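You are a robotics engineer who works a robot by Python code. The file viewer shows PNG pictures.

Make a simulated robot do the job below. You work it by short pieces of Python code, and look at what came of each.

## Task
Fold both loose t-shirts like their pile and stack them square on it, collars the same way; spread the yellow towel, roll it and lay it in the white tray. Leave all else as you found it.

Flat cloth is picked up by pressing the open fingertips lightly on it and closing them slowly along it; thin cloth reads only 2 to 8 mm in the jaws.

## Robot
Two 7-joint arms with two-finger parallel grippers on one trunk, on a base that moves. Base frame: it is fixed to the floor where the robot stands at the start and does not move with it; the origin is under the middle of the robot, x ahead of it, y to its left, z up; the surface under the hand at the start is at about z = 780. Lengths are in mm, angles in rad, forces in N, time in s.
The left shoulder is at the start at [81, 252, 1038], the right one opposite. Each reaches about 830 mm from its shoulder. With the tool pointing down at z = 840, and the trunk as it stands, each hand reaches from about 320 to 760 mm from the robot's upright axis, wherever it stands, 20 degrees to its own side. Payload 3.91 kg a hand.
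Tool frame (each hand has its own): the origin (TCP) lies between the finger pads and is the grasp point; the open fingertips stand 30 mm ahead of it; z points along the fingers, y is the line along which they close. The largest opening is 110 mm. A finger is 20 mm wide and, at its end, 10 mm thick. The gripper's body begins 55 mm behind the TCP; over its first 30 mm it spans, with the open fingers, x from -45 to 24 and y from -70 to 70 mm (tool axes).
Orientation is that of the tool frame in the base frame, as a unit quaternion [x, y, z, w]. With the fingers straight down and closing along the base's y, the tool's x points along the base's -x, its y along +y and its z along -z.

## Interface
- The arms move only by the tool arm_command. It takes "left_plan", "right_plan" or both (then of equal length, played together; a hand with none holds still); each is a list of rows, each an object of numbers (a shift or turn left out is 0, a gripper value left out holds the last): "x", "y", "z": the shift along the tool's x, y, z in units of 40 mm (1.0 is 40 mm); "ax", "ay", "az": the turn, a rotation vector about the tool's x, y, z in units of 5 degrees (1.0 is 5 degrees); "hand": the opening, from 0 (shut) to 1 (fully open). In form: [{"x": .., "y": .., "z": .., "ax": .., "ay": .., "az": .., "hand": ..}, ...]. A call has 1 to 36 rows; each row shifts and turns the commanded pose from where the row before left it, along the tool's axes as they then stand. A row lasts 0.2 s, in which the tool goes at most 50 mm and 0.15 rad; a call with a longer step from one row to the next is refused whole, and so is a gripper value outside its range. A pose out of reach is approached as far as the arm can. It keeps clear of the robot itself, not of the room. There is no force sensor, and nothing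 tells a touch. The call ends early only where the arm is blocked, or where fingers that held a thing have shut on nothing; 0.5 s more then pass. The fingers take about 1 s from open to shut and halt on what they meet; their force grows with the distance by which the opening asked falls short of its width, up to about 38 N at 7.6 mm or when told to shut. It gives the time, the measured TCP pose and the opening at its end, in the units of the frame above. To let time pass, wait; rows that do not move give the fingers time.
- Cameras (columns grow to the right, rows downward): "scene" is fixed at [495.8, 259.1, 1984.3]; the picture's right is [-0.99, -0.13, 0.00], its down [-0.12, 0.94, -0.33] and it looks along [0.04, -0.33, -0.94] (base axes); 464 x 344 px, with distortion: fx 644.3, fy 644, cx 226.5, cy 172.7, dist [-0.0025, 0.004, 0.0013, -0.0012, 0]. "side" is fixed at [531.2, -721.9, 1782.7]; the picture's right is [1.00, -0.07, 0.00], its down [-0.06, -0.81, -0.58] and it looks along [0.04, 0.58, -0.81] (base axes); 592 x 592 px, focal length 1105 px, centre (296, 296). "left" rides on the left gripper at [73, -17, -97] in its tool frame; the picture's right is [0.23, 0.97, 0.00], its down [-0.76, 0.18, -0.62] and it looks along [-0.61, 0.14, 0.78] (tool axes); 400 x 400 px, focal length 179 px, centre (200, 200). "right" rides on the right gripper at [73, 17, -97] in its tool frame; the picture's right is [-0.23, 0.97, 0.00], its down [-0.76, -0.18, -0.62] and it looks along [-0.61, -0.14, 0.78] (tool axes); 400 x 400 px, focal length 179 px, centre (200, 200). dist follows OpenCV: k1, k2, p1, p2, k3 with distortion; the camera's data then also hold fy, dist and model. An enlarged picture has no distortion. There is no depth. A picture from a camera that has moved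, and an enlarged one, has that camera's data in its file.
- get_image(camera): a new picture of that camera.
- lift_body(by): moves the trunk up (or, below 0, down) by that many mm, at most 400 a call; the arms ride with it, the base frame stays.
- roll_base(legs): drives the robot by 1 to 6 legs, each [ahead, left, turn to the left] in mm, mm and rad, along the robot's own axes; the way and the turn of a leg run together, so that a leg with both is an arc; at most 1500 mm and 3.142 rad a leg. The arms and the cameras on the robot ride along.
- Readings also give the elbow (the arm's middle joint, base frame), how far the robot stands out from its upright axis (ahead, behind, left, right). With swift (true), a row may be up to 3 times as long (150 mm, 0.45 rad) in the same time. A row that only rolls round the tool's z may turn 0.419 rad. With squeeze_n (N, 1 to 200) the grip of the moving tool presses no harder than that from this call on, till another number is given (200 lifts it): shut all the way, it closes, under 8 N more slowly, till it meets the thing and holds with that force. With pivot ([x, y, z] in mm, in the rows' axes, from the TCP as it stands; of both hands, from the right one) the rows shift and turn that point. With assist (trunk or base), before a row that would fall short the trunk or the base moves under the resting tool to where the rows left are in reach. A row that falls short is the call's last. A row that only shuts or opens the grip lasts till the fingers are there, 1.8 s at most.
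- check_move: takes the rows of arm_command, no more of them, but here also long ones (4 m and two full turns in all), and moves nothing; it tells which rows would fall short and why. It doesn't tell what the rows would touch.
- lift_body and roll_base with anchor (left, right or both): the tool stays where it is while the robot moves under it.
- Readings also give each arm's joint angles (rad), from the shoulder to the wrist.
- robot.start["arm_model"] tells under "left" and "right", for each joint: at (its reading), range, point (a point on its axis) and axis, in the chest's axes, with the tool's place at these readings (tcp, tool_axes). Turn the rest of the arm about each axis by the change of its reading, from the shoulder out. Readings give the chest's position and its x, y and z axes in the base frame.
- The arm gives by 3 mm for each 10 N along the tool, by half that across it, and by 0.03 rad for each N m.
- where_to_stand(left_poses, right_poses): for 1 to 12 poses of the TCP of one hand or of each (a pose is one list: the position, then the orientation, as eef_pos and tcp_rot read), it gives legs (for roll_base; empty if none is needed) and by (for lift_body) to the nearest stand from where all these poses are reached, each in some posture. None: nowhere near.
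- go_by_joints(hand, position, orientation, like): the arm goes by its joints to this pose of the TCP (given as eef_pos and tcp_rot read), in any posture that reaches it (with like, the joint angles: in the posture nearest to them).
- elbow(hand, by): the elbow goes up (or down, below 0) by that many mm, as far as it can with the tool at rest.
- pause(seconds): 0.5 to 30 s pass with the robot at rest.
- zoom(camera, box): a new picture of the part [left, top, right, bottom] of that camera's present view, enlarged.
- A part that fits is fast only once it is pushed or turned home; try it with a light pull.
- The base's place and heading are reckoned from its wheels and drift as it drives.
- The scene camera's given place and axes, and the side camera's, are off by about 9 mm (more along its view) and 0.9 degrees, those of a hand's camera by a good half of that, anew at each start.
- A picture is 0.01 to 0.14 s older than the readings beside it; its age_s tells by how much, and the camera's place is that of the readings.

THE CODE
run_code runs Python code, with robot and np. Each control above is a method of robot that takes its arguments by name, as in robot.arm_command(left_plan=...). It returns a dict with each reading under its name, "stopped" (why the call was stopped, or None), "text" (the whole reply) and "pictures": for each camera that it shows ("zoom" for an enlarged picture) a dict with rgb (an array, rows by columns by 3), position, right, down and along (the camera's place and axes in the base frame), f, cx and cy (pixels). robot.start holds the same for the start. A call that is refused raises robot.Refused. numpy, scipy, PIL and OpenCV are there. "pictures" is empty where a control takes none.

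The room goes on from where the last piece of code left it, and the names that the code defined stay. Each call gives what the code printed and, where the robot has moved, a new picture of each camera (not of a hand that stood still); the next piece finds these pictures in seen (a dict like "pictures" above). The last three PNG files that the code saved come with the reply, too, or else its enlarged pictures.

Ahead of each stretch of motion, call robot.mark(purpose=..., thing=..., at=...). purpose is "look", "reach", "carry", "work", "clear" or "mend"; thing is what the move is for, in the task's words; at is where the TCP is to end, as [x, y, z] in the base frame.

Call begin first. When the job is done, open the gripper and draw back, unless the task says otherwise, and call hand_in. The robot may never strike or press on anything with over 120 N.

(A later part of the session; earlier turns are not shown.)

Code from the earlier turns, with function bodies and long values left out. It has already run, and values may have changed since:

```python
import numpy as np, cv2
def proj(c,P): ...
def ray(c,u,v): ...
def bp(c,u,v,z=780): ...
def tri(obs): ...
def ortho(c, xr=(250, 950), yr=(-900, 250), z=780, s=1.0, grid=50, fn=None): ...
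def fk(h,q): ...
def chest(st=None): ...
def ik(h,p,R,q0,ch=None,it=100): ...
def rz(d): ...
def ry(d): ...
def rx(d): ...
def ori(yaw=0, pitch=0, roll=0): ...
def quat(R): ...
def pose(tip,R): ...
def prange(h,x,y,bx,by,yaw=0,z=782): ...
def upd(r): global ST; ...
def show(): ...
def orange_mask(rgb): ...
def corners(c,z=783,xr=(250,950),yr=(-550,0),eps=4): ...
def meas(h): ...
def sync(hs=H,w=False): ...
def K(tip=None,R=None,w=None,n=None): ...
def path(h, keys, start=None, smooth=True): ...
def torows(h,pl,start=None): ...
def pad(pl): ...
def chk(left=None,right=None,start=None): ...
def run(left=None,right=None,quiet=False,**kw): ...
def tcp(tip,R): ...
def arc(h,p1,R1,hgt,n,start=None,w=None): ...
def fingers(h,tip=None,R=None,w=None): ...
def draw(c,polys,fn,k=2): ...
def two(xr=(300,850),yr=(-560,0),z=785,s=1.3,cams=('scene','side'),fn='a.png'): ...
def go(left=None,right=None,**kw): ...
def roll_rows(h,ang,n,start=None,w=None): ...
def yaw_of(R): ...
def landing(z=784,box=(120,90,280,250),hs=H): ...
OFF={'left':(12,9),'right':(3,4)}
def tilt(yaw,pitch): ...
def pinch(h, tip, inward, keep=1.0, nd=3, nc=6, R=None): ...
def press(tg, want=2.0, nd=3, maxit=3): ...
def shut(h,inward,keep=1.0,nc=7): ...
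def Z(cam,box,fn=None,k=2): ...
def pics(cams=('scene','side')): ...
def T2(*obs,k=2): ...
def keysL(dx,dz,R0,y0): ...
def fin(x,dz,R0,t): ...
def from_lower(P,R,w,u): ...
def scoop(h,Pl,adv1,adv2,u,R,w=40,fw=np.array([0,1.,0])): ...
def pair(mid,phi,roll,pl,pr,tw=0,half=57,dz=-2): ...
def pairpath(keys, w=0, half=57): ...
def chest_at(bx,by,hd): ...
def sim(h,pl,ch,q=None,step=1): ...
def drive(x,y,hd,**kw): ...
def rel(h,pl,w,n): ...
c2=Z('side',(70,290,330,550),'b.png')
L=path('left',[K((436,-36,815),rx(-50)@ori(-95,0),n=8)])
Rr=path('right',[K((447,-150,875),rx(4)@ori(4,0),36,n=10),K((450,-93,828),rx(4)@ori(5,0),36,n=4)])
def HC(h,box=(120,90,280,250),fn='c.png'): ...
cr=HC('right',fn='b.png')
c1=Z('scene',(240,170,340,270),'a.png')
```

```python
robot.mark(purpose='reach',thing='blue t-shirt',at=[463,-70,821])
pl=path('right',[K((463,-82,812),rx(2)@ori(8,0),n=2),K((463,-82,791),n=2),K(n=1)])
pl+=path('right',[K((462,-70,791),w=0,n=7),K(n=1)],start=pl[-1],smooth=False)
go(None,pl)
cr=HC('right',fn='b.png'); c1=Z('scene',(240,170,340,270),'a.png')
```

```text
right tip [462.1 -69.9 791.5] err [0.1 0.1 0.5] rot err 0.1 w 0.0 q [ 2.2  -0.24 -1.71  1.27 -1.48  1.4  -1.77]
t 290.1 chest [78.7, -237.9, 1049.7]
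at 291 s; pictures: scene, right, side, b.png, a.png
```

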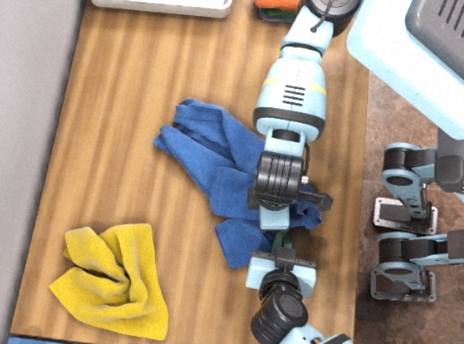

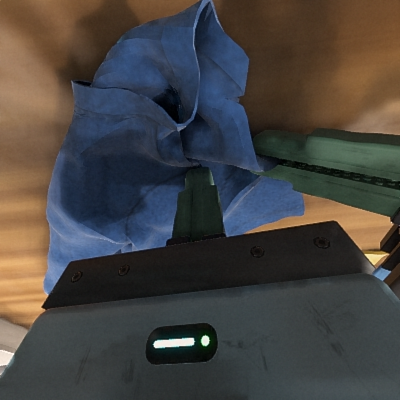

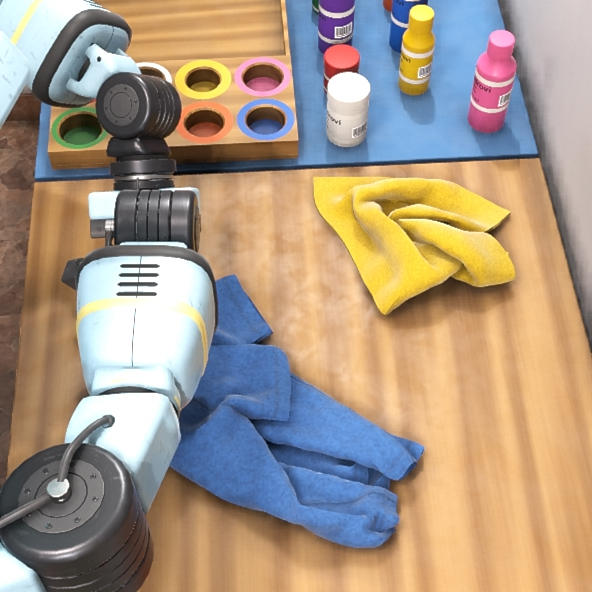

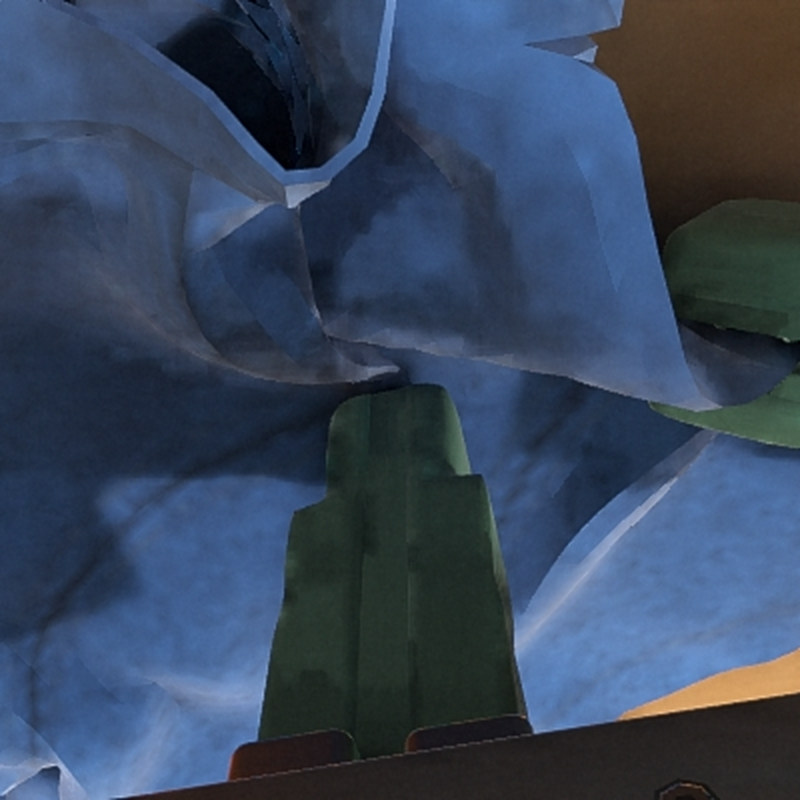

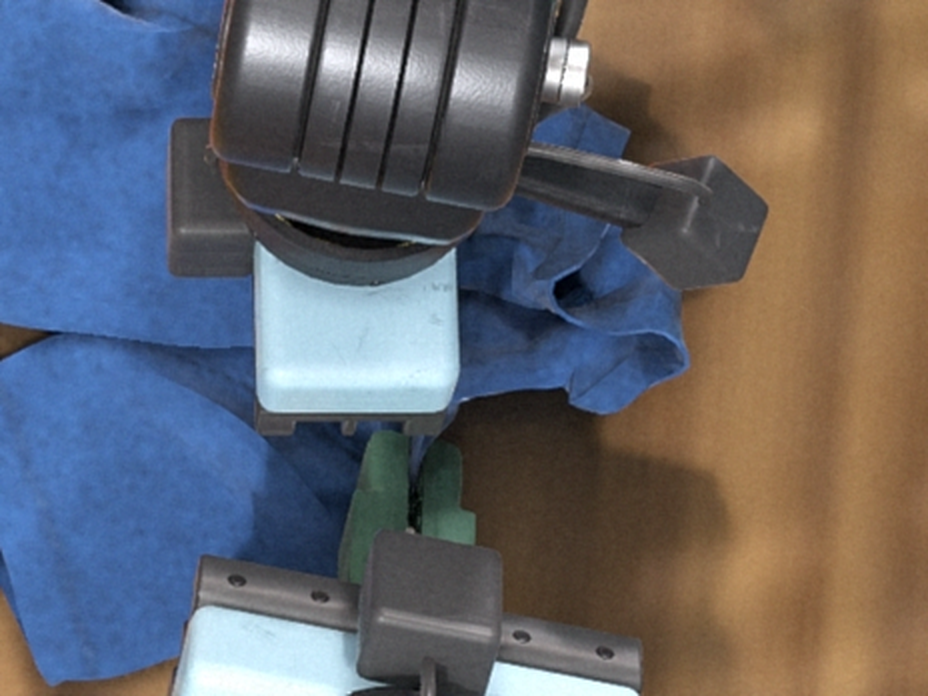

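```python
robot.mark(purpose='mend',thing='blue t-shirt',at=[465,-100,811])
go(None,path('right',[K((463,-72,808),w=8,n=2),K((465,-89,808),rx(0)@ori(8,0),36,n=4),K(n=1)]),quiet=True)
cr=HC('right',fn='c.png'); landing(785,hs=('right',)); show()
```

```text
left tip [436.1 -35.6 814.9] z [ 0.   -0.77 -0.64] y [ 1.   -0.06  0.07] w 2.2 q [ 1.92  1.31 -1.57  2.1   2.18 -0.87 -1.22]
right tip [465.7 -89.3 808.3] z [ 0.  0. -1.] y [-0.14  0.99 -0.  ] w 36.3 q [ 2.24 -0.2  -1.7   1.31 -1.46  1.45 -1.77]
t 292.2 base [13.5, -238.8, 0.005] chest [78.7, -238.1, 1049.7] stopped None
at 293 s; pictures: scene, right, side, c.png, b.png
```

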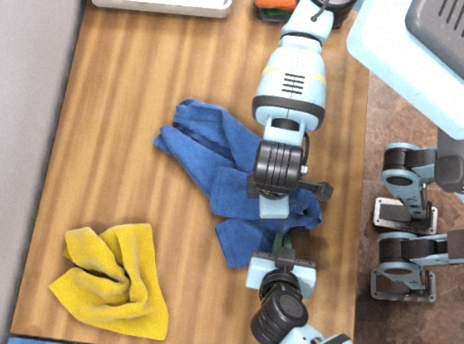

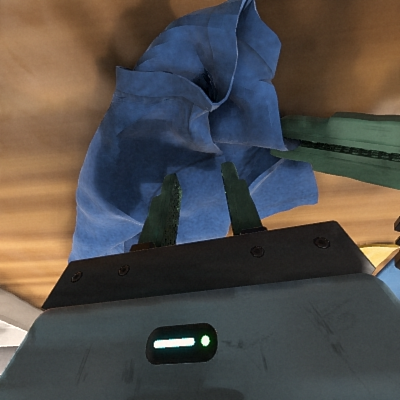

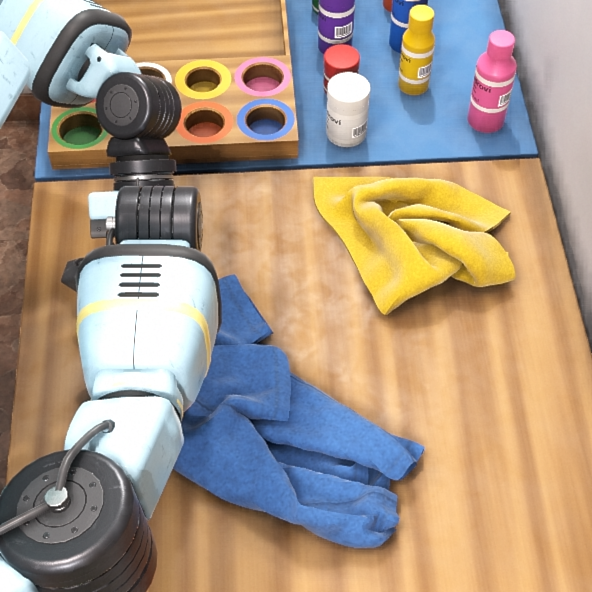

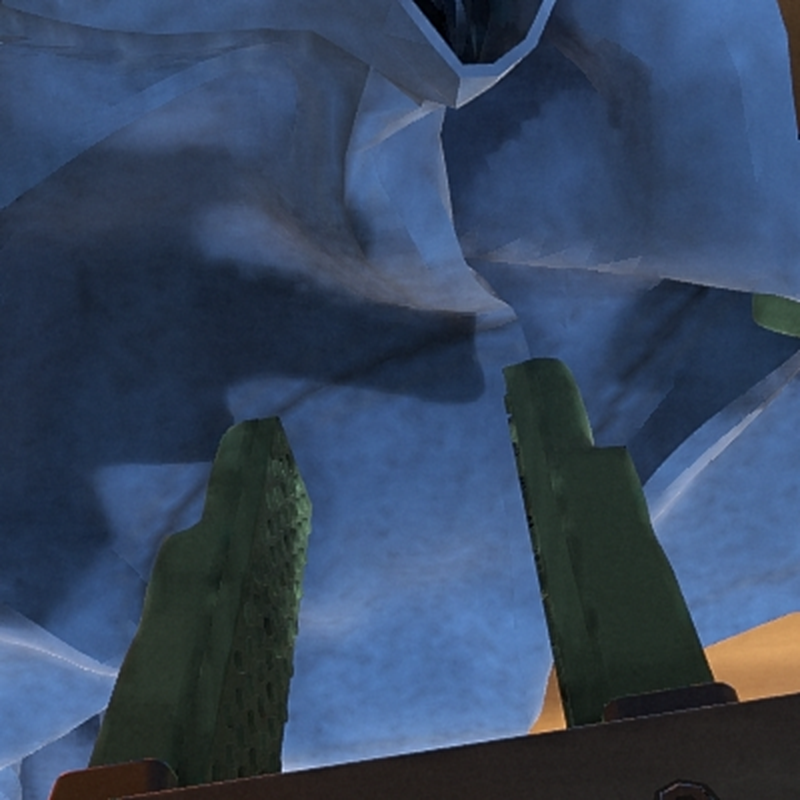

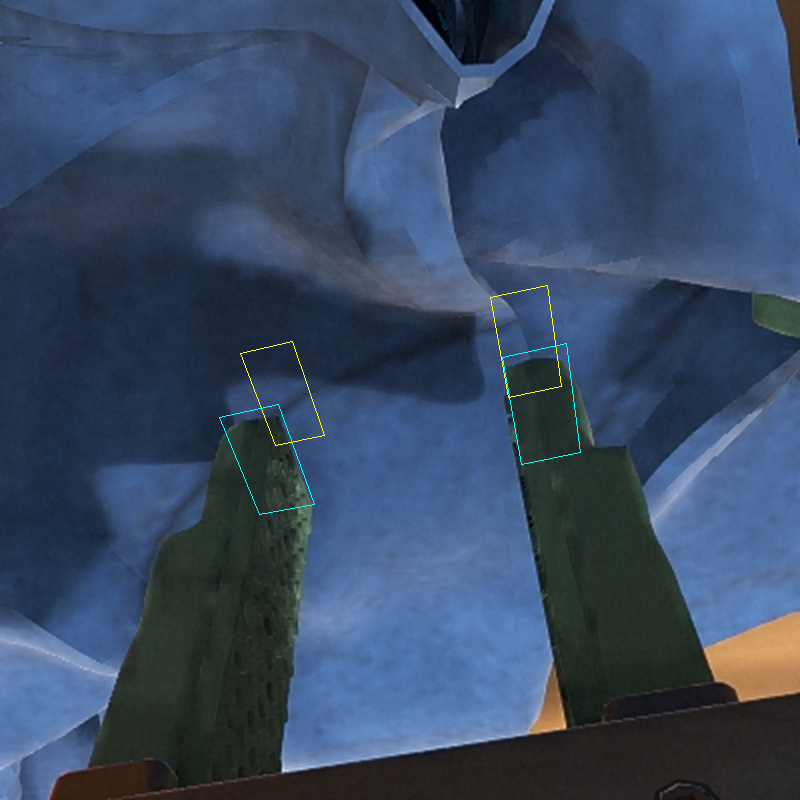

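```python
press({'right':(465,-92,778)})
go(None,shut('right',(0.14,-1),keep=0.8))
cr=HC('right',fn='b.png'); c1=Z('scene',(240,170,340,270),'a.png')
```

```text
held back {'right': np.float64(1.8)} {'right': np.float64(779.8)}
right tip [ 466.6 -102.2  780. ] err [-0.1  2.4  2. ] rot err 0.8 w 6.7 q [ 2.19 -0.16 -1.73  1.36 -1.5   1.4  -1.76]
t 296.2 chest [78.7, -238.0, 1049.6]
at 297 s; pictures: scene, right, side, b.png, a.png
```

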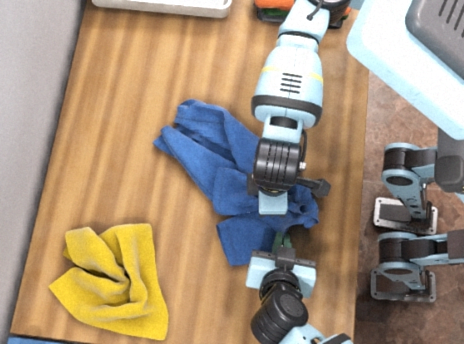

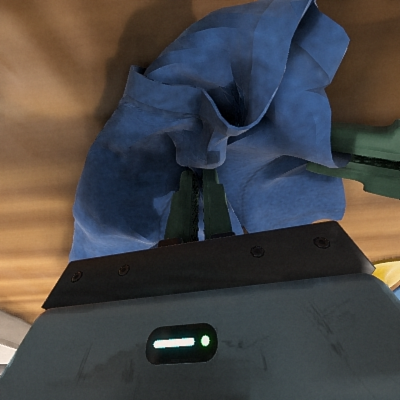

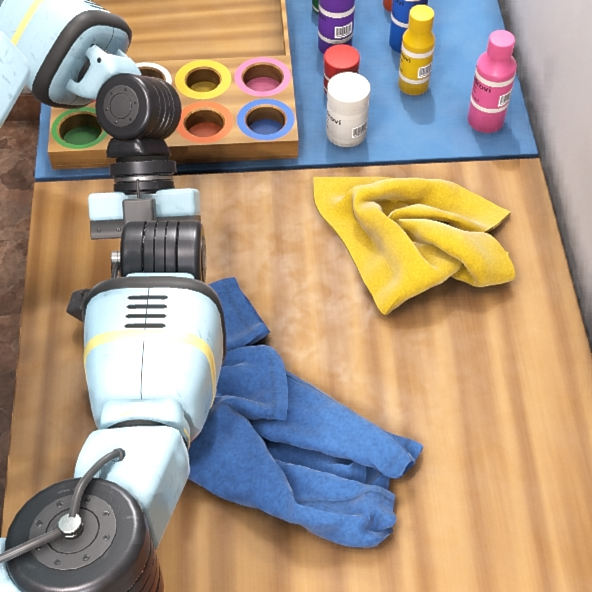

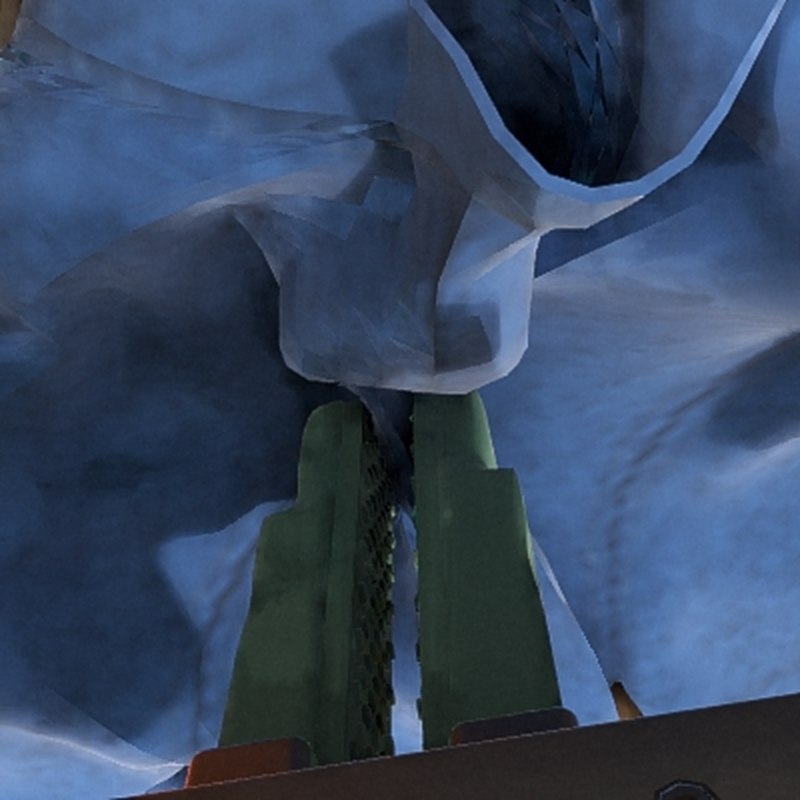

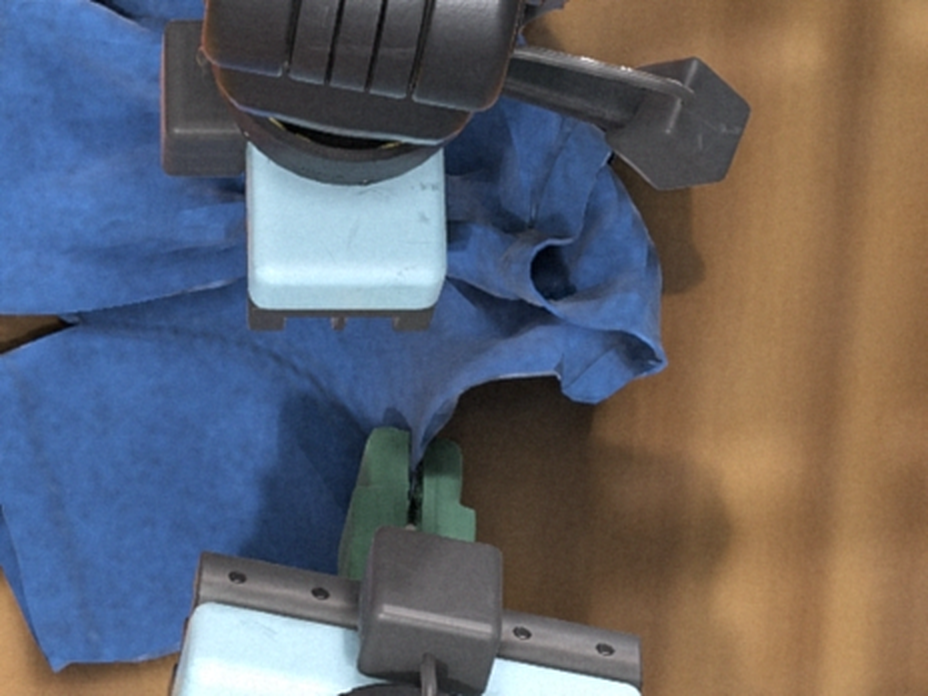

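```python
robot.mark(purpose='work',thing='blue t-shirt',at=[466,-106,860])
go(None,path('right',[K((466,-106,832),rx(6)@ori(4,0),n=4)]))
cr=HC('right',(100,70,340,310),fn='b.png'); c1=Z('scene',(200,150,340,280),'a.png'); c3=Z('left',(120,110,360,350),'c.png')
```

```text
right tip [ 466.2 -105.8  832.3] err [0.2 0.2 0.3] rot err 0.1 w 5.9 q [ 2.25 -0.07 -1.64  1.47 -1.47  1.4  -1.68]
t 298.7 chest [78.8, -238.1, 1049.6]
at 299 s; pictures: scene, right, side, b.png, a.png, c.png
```

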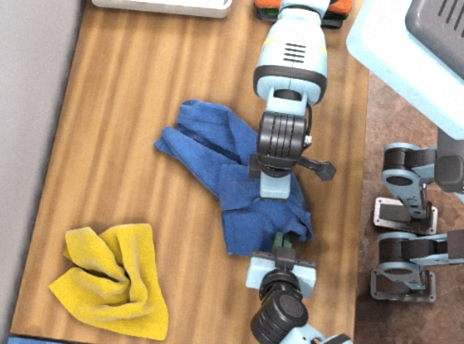

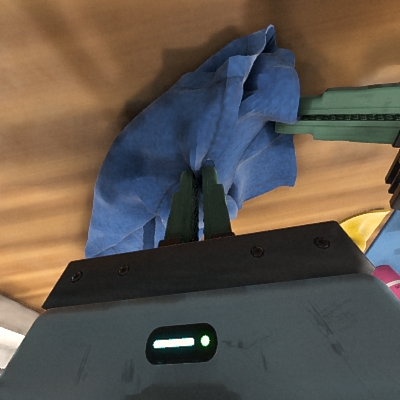

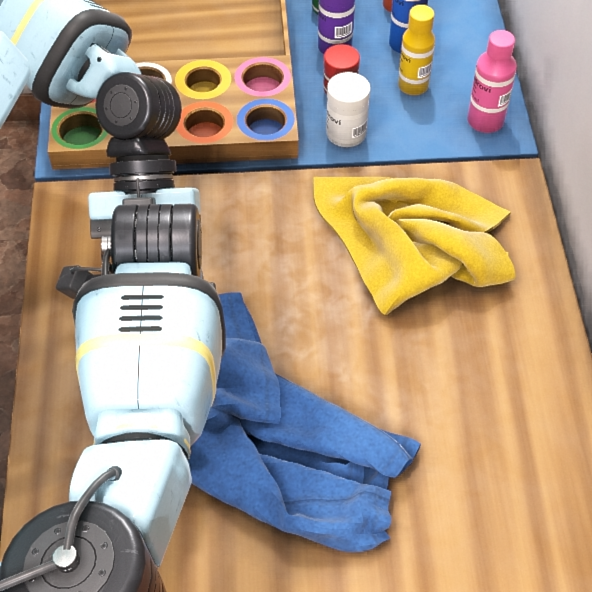

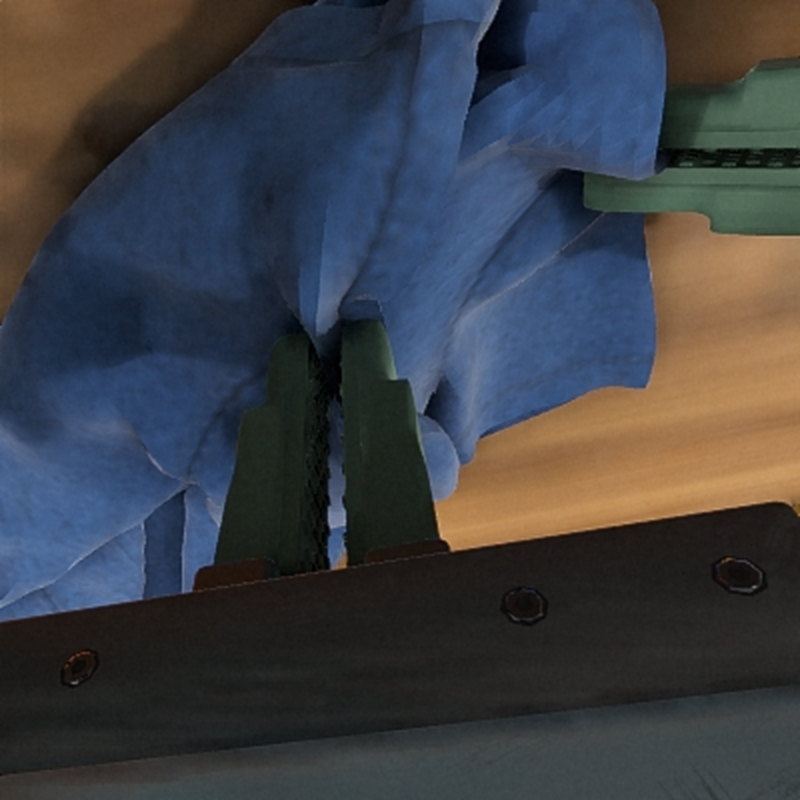

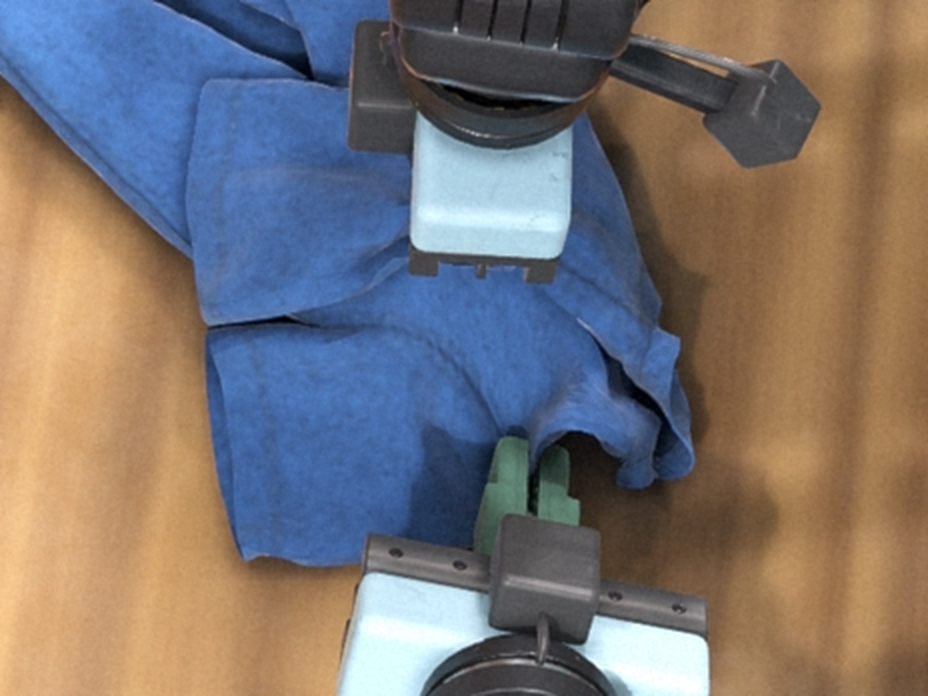

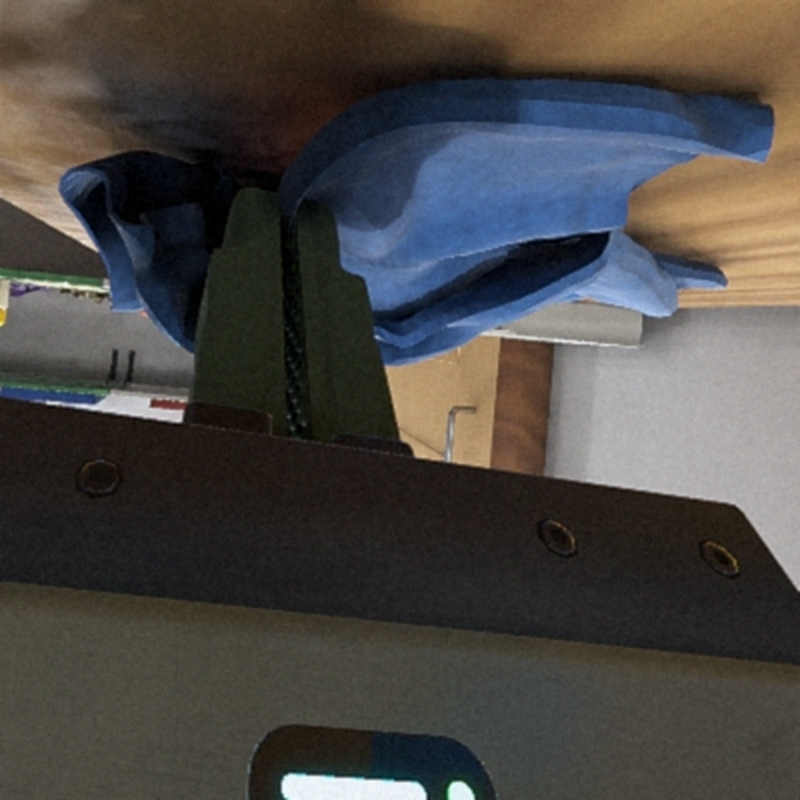

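```python
robot.mark(purpose='mend',thing='blue t-shirt',at=[470,-150,875])
go(None,path('right',[K(n=3),K((470,-146,846),rx(8)@ori(-8,0),n=7)]),squeeze_n=5)
show()
cr=HC('right',(100,70,340,310),fn='b.png'); c1=Z('scene',(200,130,340,280),'a.png')
```

```text
right tip [ 470.3 -145.7  846.3] err [0.3 0.3 0.3] rot err 0.2 w 3.7 q [ 2.27  0.07 -1.62  1.61 -1.46  1.39 -1.46]
t 301.6 chest [78.8, -238.2, 1049.6]
left tip [436.1 -35.5 814.9] z [ 0.   -0.77 -0.64] y [ 1.   -0.06  0.07] w 2.2 q [ 1.92  1.31 -1.57  2.1   2.18 -0.87 -1.22]
right tip [ 470.3 -145.7  846.3] z [ 0.    0.14 -0.99] y [0.14 0.98 0.14] w 3.7 q [ 2.27  0.07 -1.62  1.61 -1.46  1.39 -1.46]
t 301.6 base [13.5, -238.8, 0.005] chest [78.8, -238.2, 1049.6] stopped None
at 302 s; pictures: scene, right, side, b.png, a.png
```

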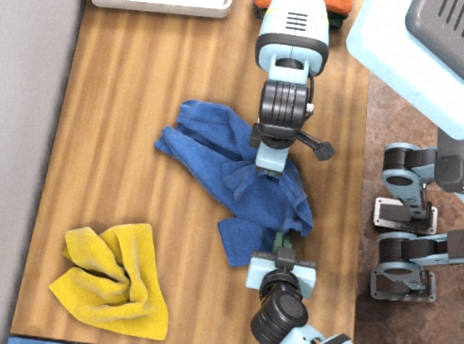

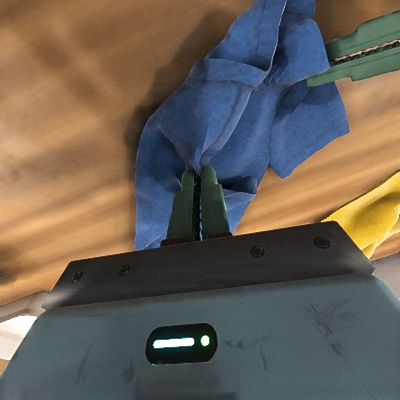

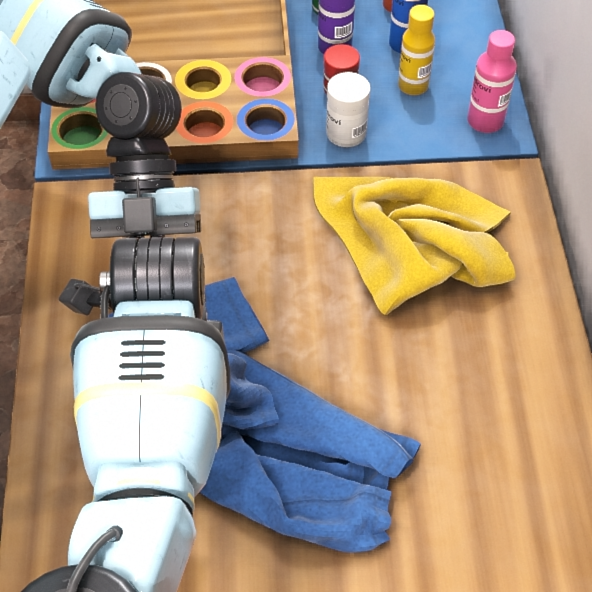

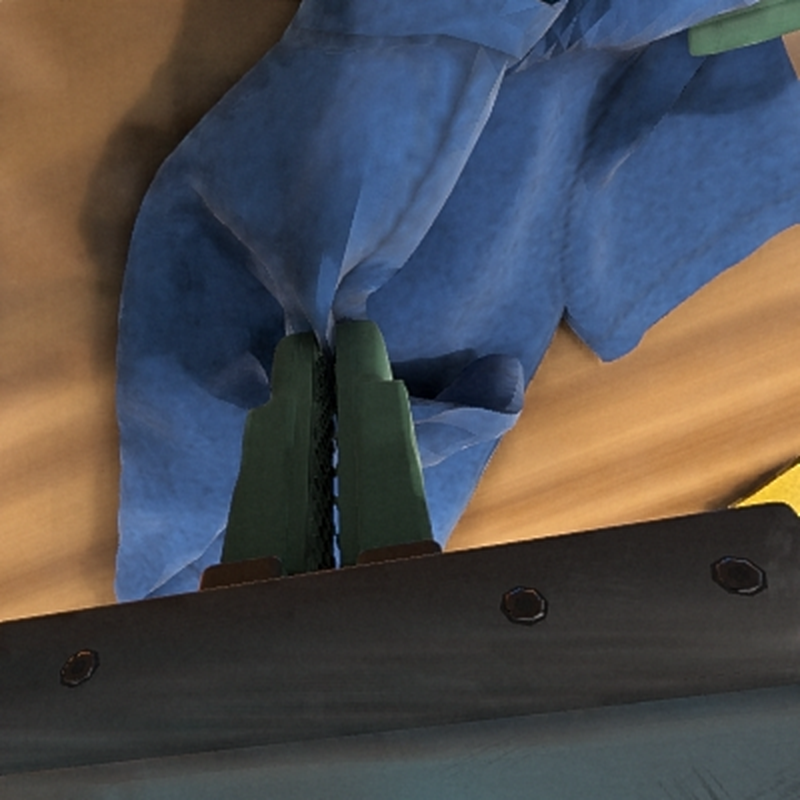

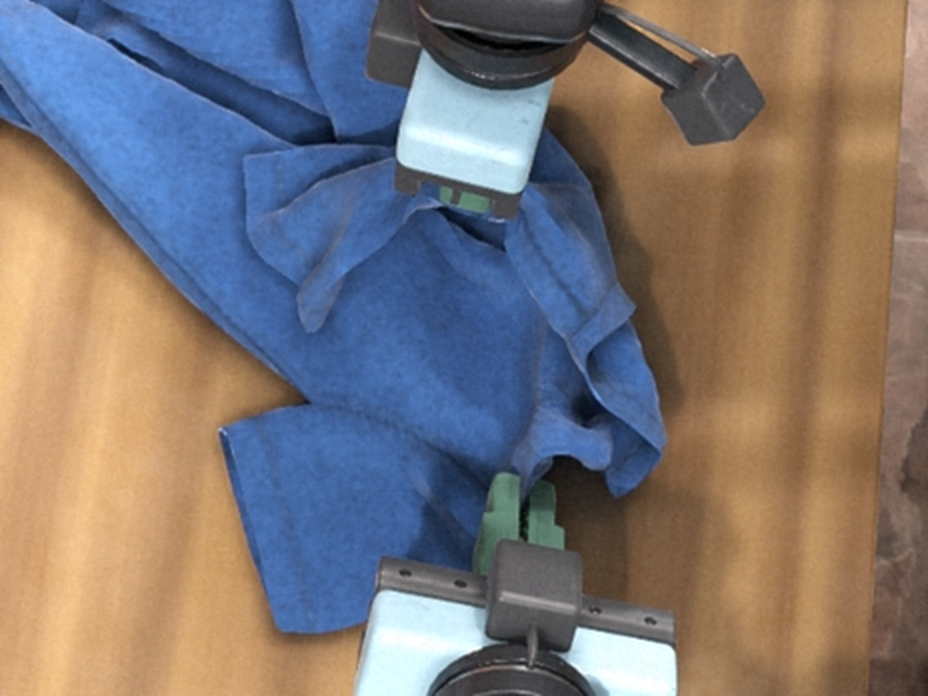

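```python
y0=-230
def two_hand(x,z,half,pitch,roll=0,y=y0,dz=-3):
    return (np.array([x,y+half,z]),rx(-roll)@tilt(-90,pitch)),(np.array([x,y-half,z+dz]),rx(roll)@tilt(-90,pitch))
a,b=two_hand(690,1195,125,35,10)
L=path('left',[K((470,-50,900),rx(-35)@tilt(-92,5),0,n=6),K((570,-85,1060),rx(-20)@tilt(-90,22),n=8),K(a[0],a[1],n=8)])
Rr=path('right',[K((480,-240,910),rx(10)@tilt(-40,5),0,n=6),K((570,-325,1060),rx(10)@tilt(-78,22),n=8),K(b[0],b[1],n=8)])
chk(L,Rr)
ks=[two_hand(x,z,132,p,10) for x,z,p in ((720,1170,35),(600,1030,30),(470,900,18),(385,825,5),(360,800,0))]
L2=path('left',[K(k[0][0],k[0][1],n=5) for k in ks],start=L[-1]); R2=path('right',[K(k[1][0],k[1][1],n=5) for k in ks],start=Rr[-1])
chk(L[1::3]+L2,Rr[1::3]+R2);
```

```text
check: every row is in reach
check: every row is in reach
at 302 s; pictures: scene, side
```

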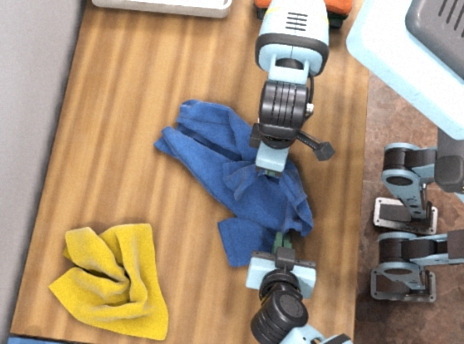

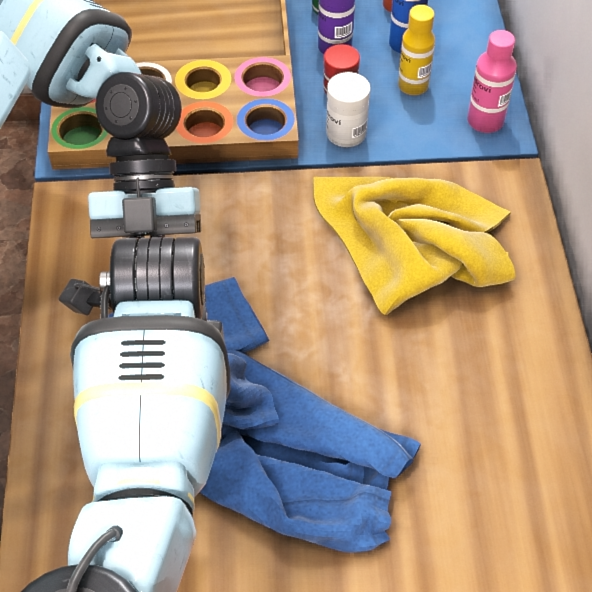

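```python
robot.mark(purpose='work',thing='blue t-shirt',at=[675,-230,1220])
go(L,Rr,squeeze_n=200)
c1=Z('scene',(40,0,280,200),'a.png'); c2=Z('side',(250,60,590,560),'b.png')
```

```text
left tip [ 689.4 -105.3 1194.9] err [-0.6 -0.3 -0.1] rot err 0.2 w 2.2 q [ 2.72  0.35 -1.45  1.06  1.59 -1.53 -0.77]
right tip [ 690.  -354.3 1191.9] err [ 0.   0.7 -0.1] rot err 0.4 w 3.0 q [ 2.72  0.33 -1.47  1.07 -1.55  1.52 -0.74]
t 306.7 chest [79.0, -237.9, 1049.2]
at 308 s; pictures: scene, right, left, side, a.png, b.png
```

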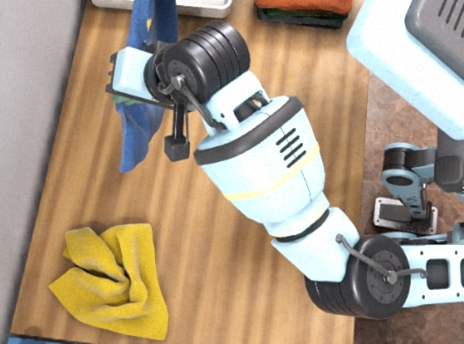

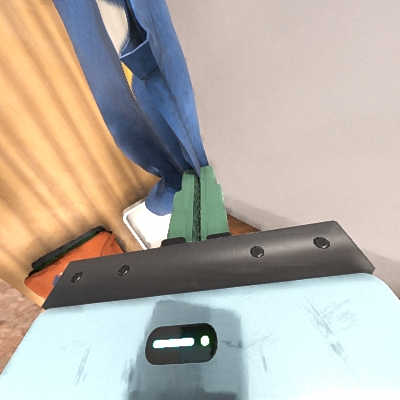

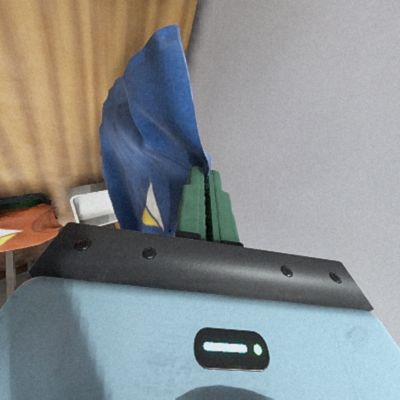

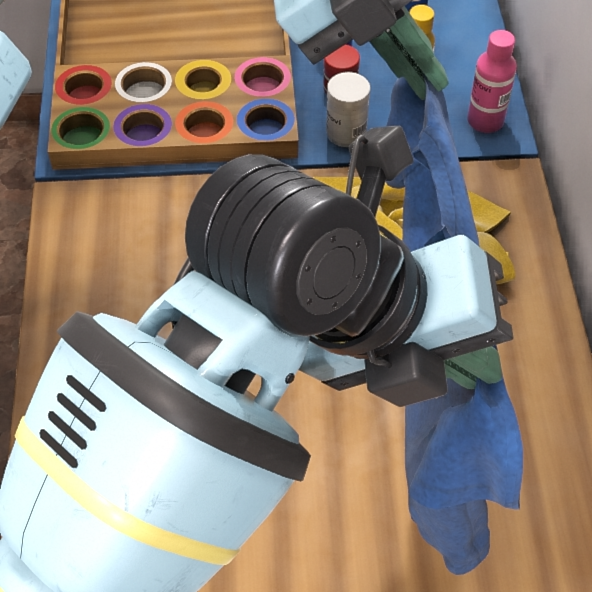

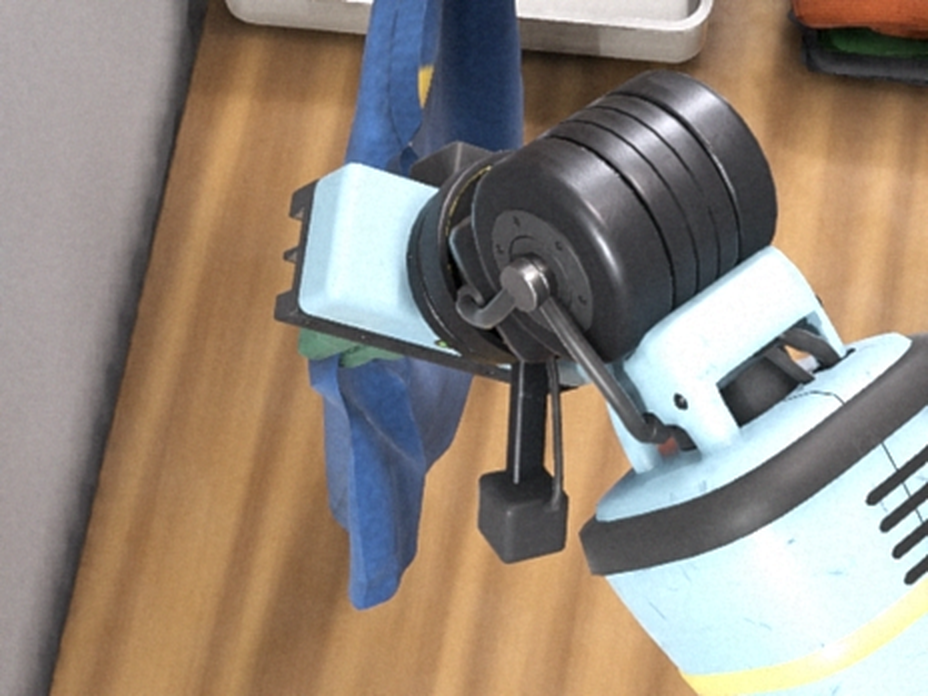

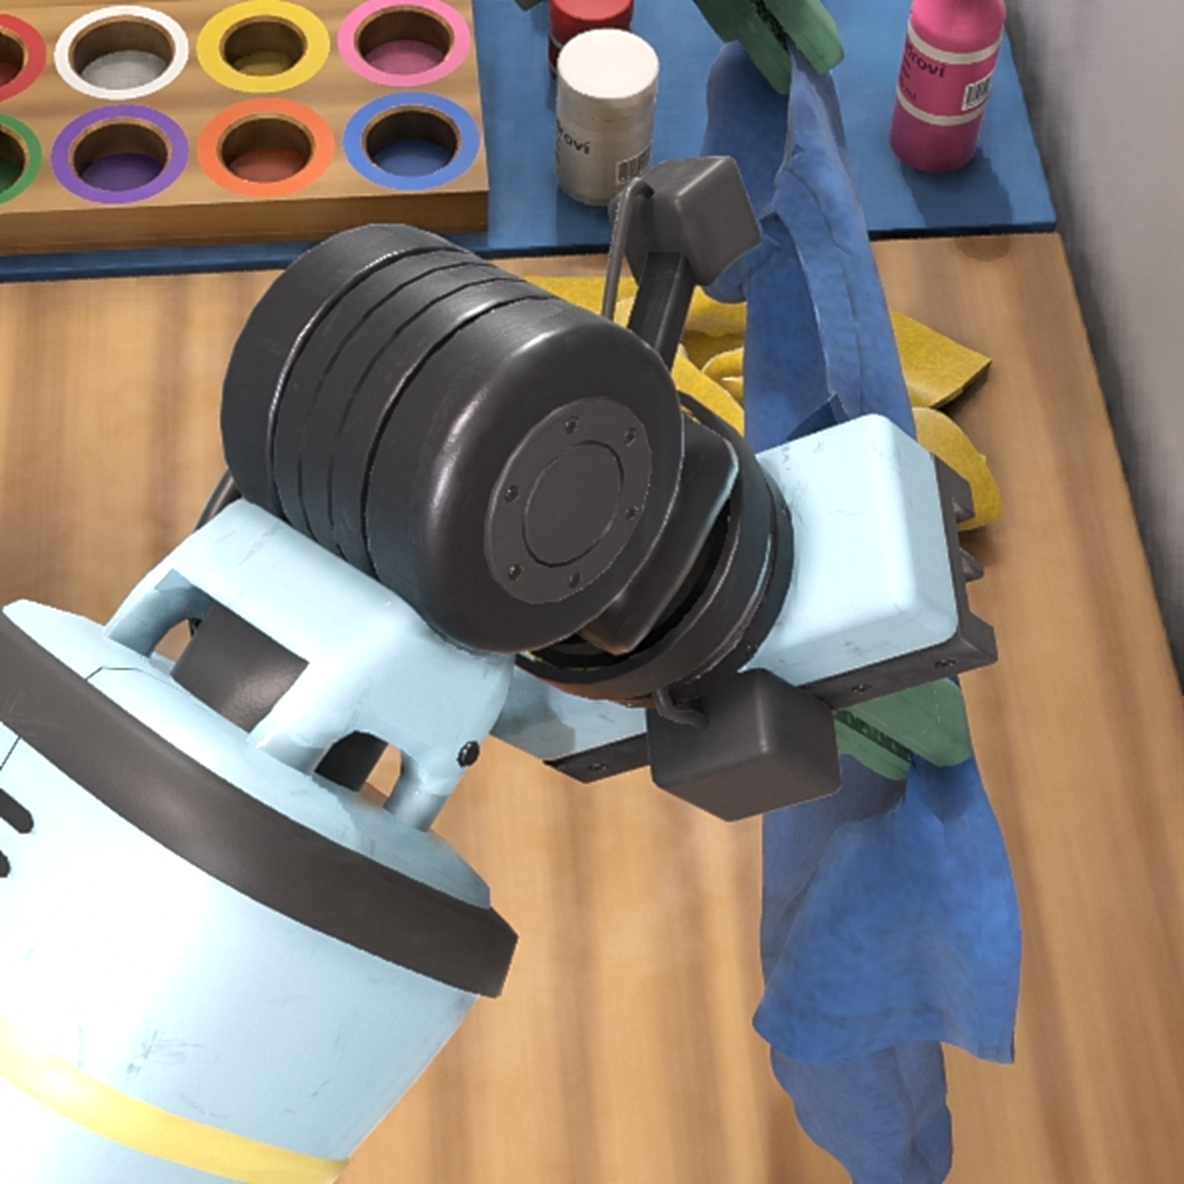

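```python
c3=Z('left',(40,0,300,260),'a.png'); c4=Z('right',(20,0,280,260),'b.png')
```

```text
at 309 s; pictures: a.png, b.png
```

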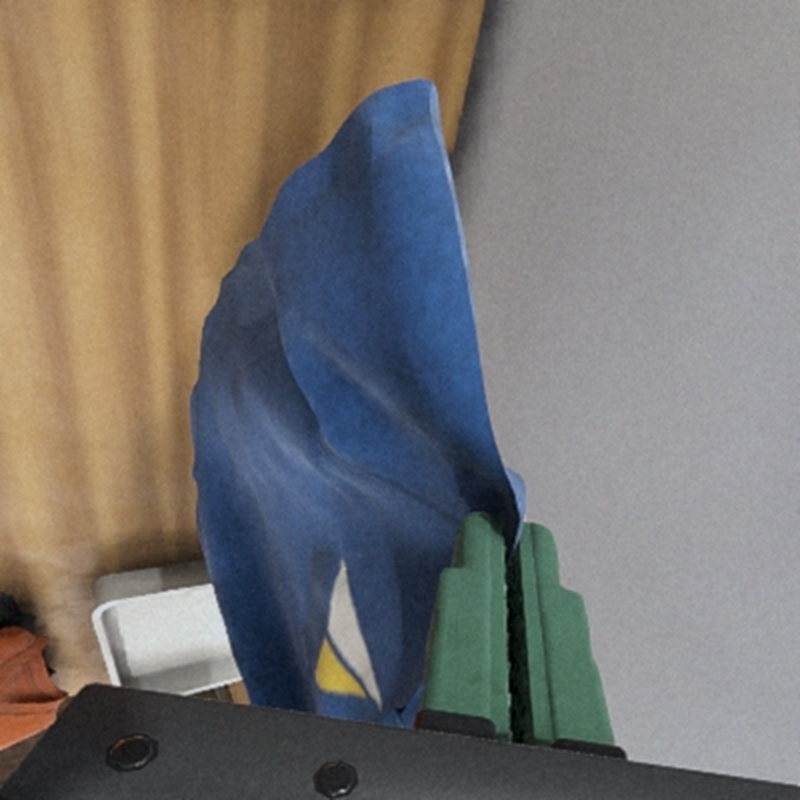

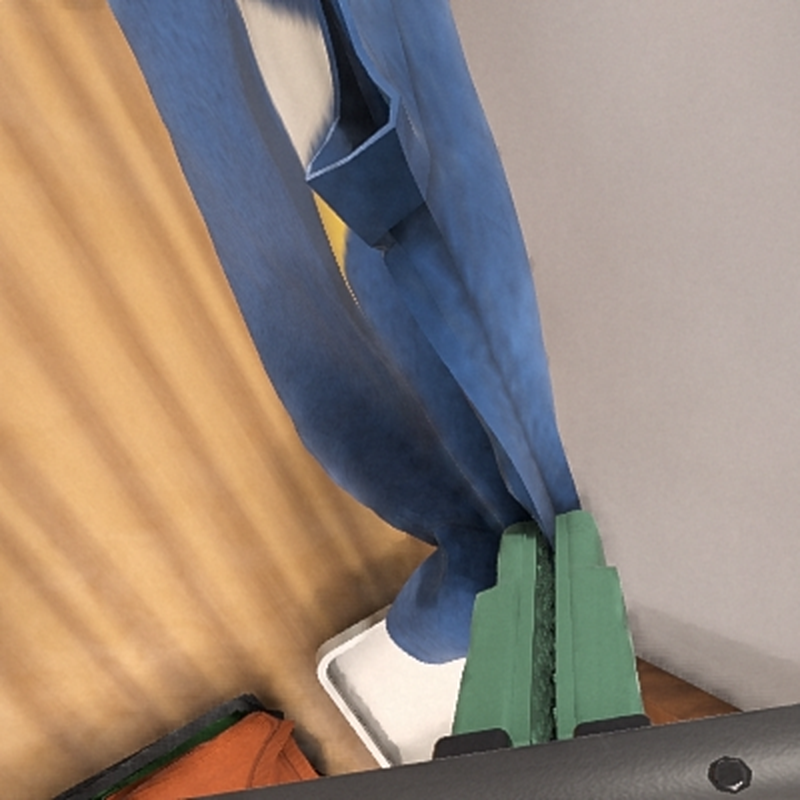

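```python
a,b=two_hand(705,1195,139,35,10)
go(path('left',[K(a[0],a[1],n=5)]),path('right',[K(b[0],b[1],n=5)]))
c3=Z('left',(40,0,300,260),'a.png'); c4=Z('right',(20,0,280,260),'b.png')
```

```text
left tip [ 704.1  -95.1 1195.5] err [-0.9 -4.1  0.5] rot err 0.8 w 2.2 q [ 2.71  0.34 -1.45  0.98  1.59 -1.52 -0.84]
right tip [ 704.8 -363.9 1192.1] err [-0.2  5.1  0.1] rot err 0.8 w 3.0 q [ 2.71  0.32 -1.47  0.99 -1.55  1.51 -0.8 ]
t 310.1 chest [79.0, -237.8, 1049.2]
at 311 s; pictures: scene, right, left, side, a.png, b.png
```

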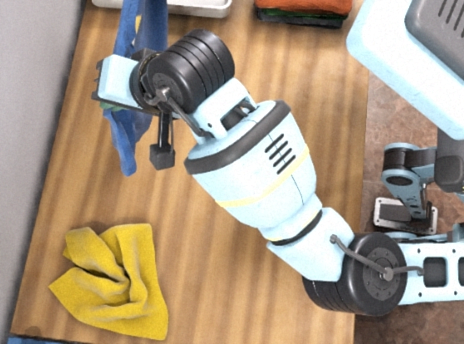

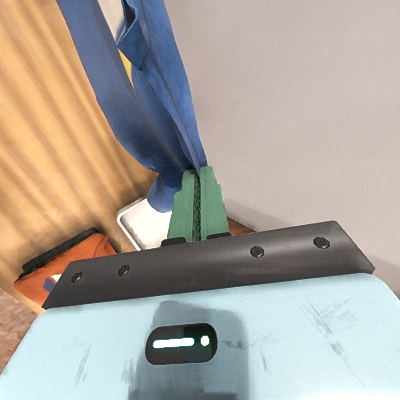

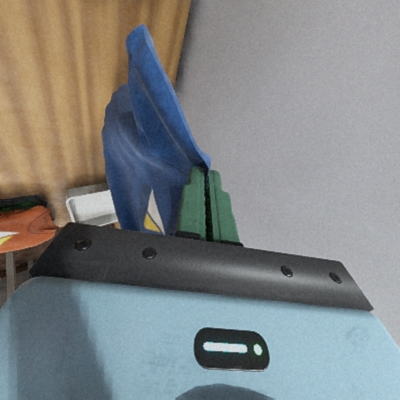

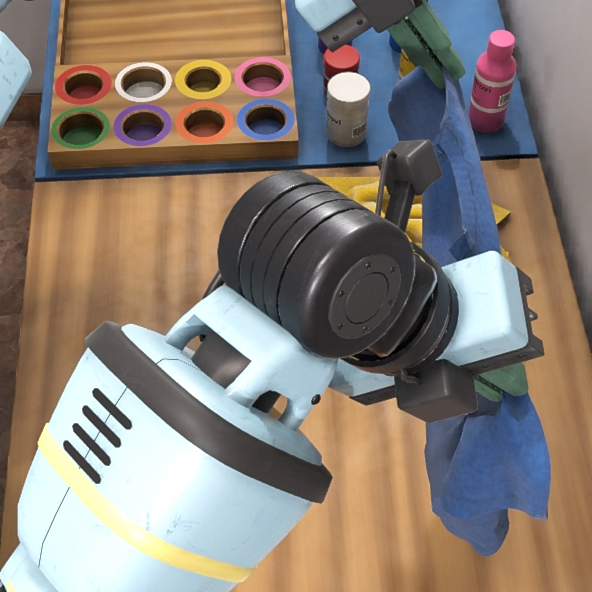

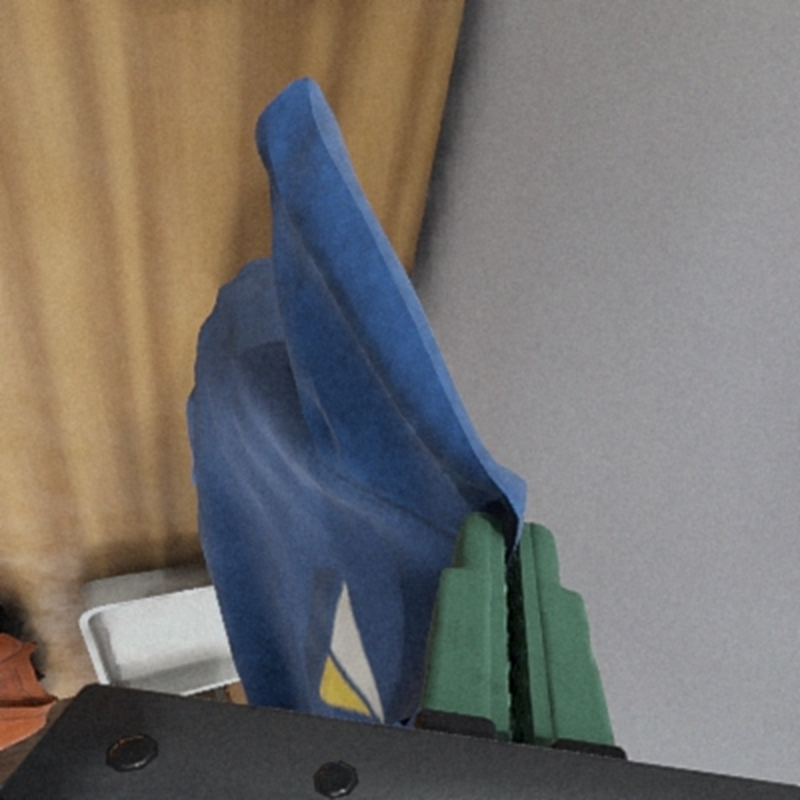

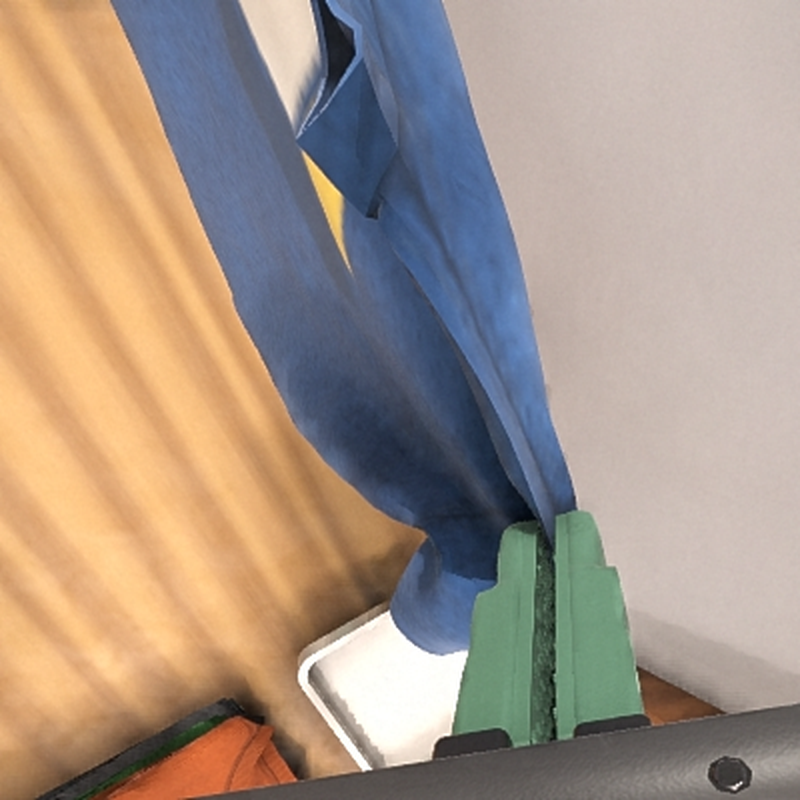

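```python
ks=[(790,1172,48,5),(795,1140,50,2),(745,1075,48,4),(620,945,44,8),(520,845,37,6),(476,808,32,4)]
tk=[two_hand(x,z,132,p,10) for x,z,p,n in ks]
L2=path('left',[K(k[0][0],k[0][1],n=s[3]) for k,s in zip(tk,ks)]); R2=path('right',[K(k[1][0],k[1][1],n=s[3]) for k,s in zip(tk,ks)])
chk(L2,R2);
```

```text
check: every row is in reach
at 311 s; pictures: scene, side
```

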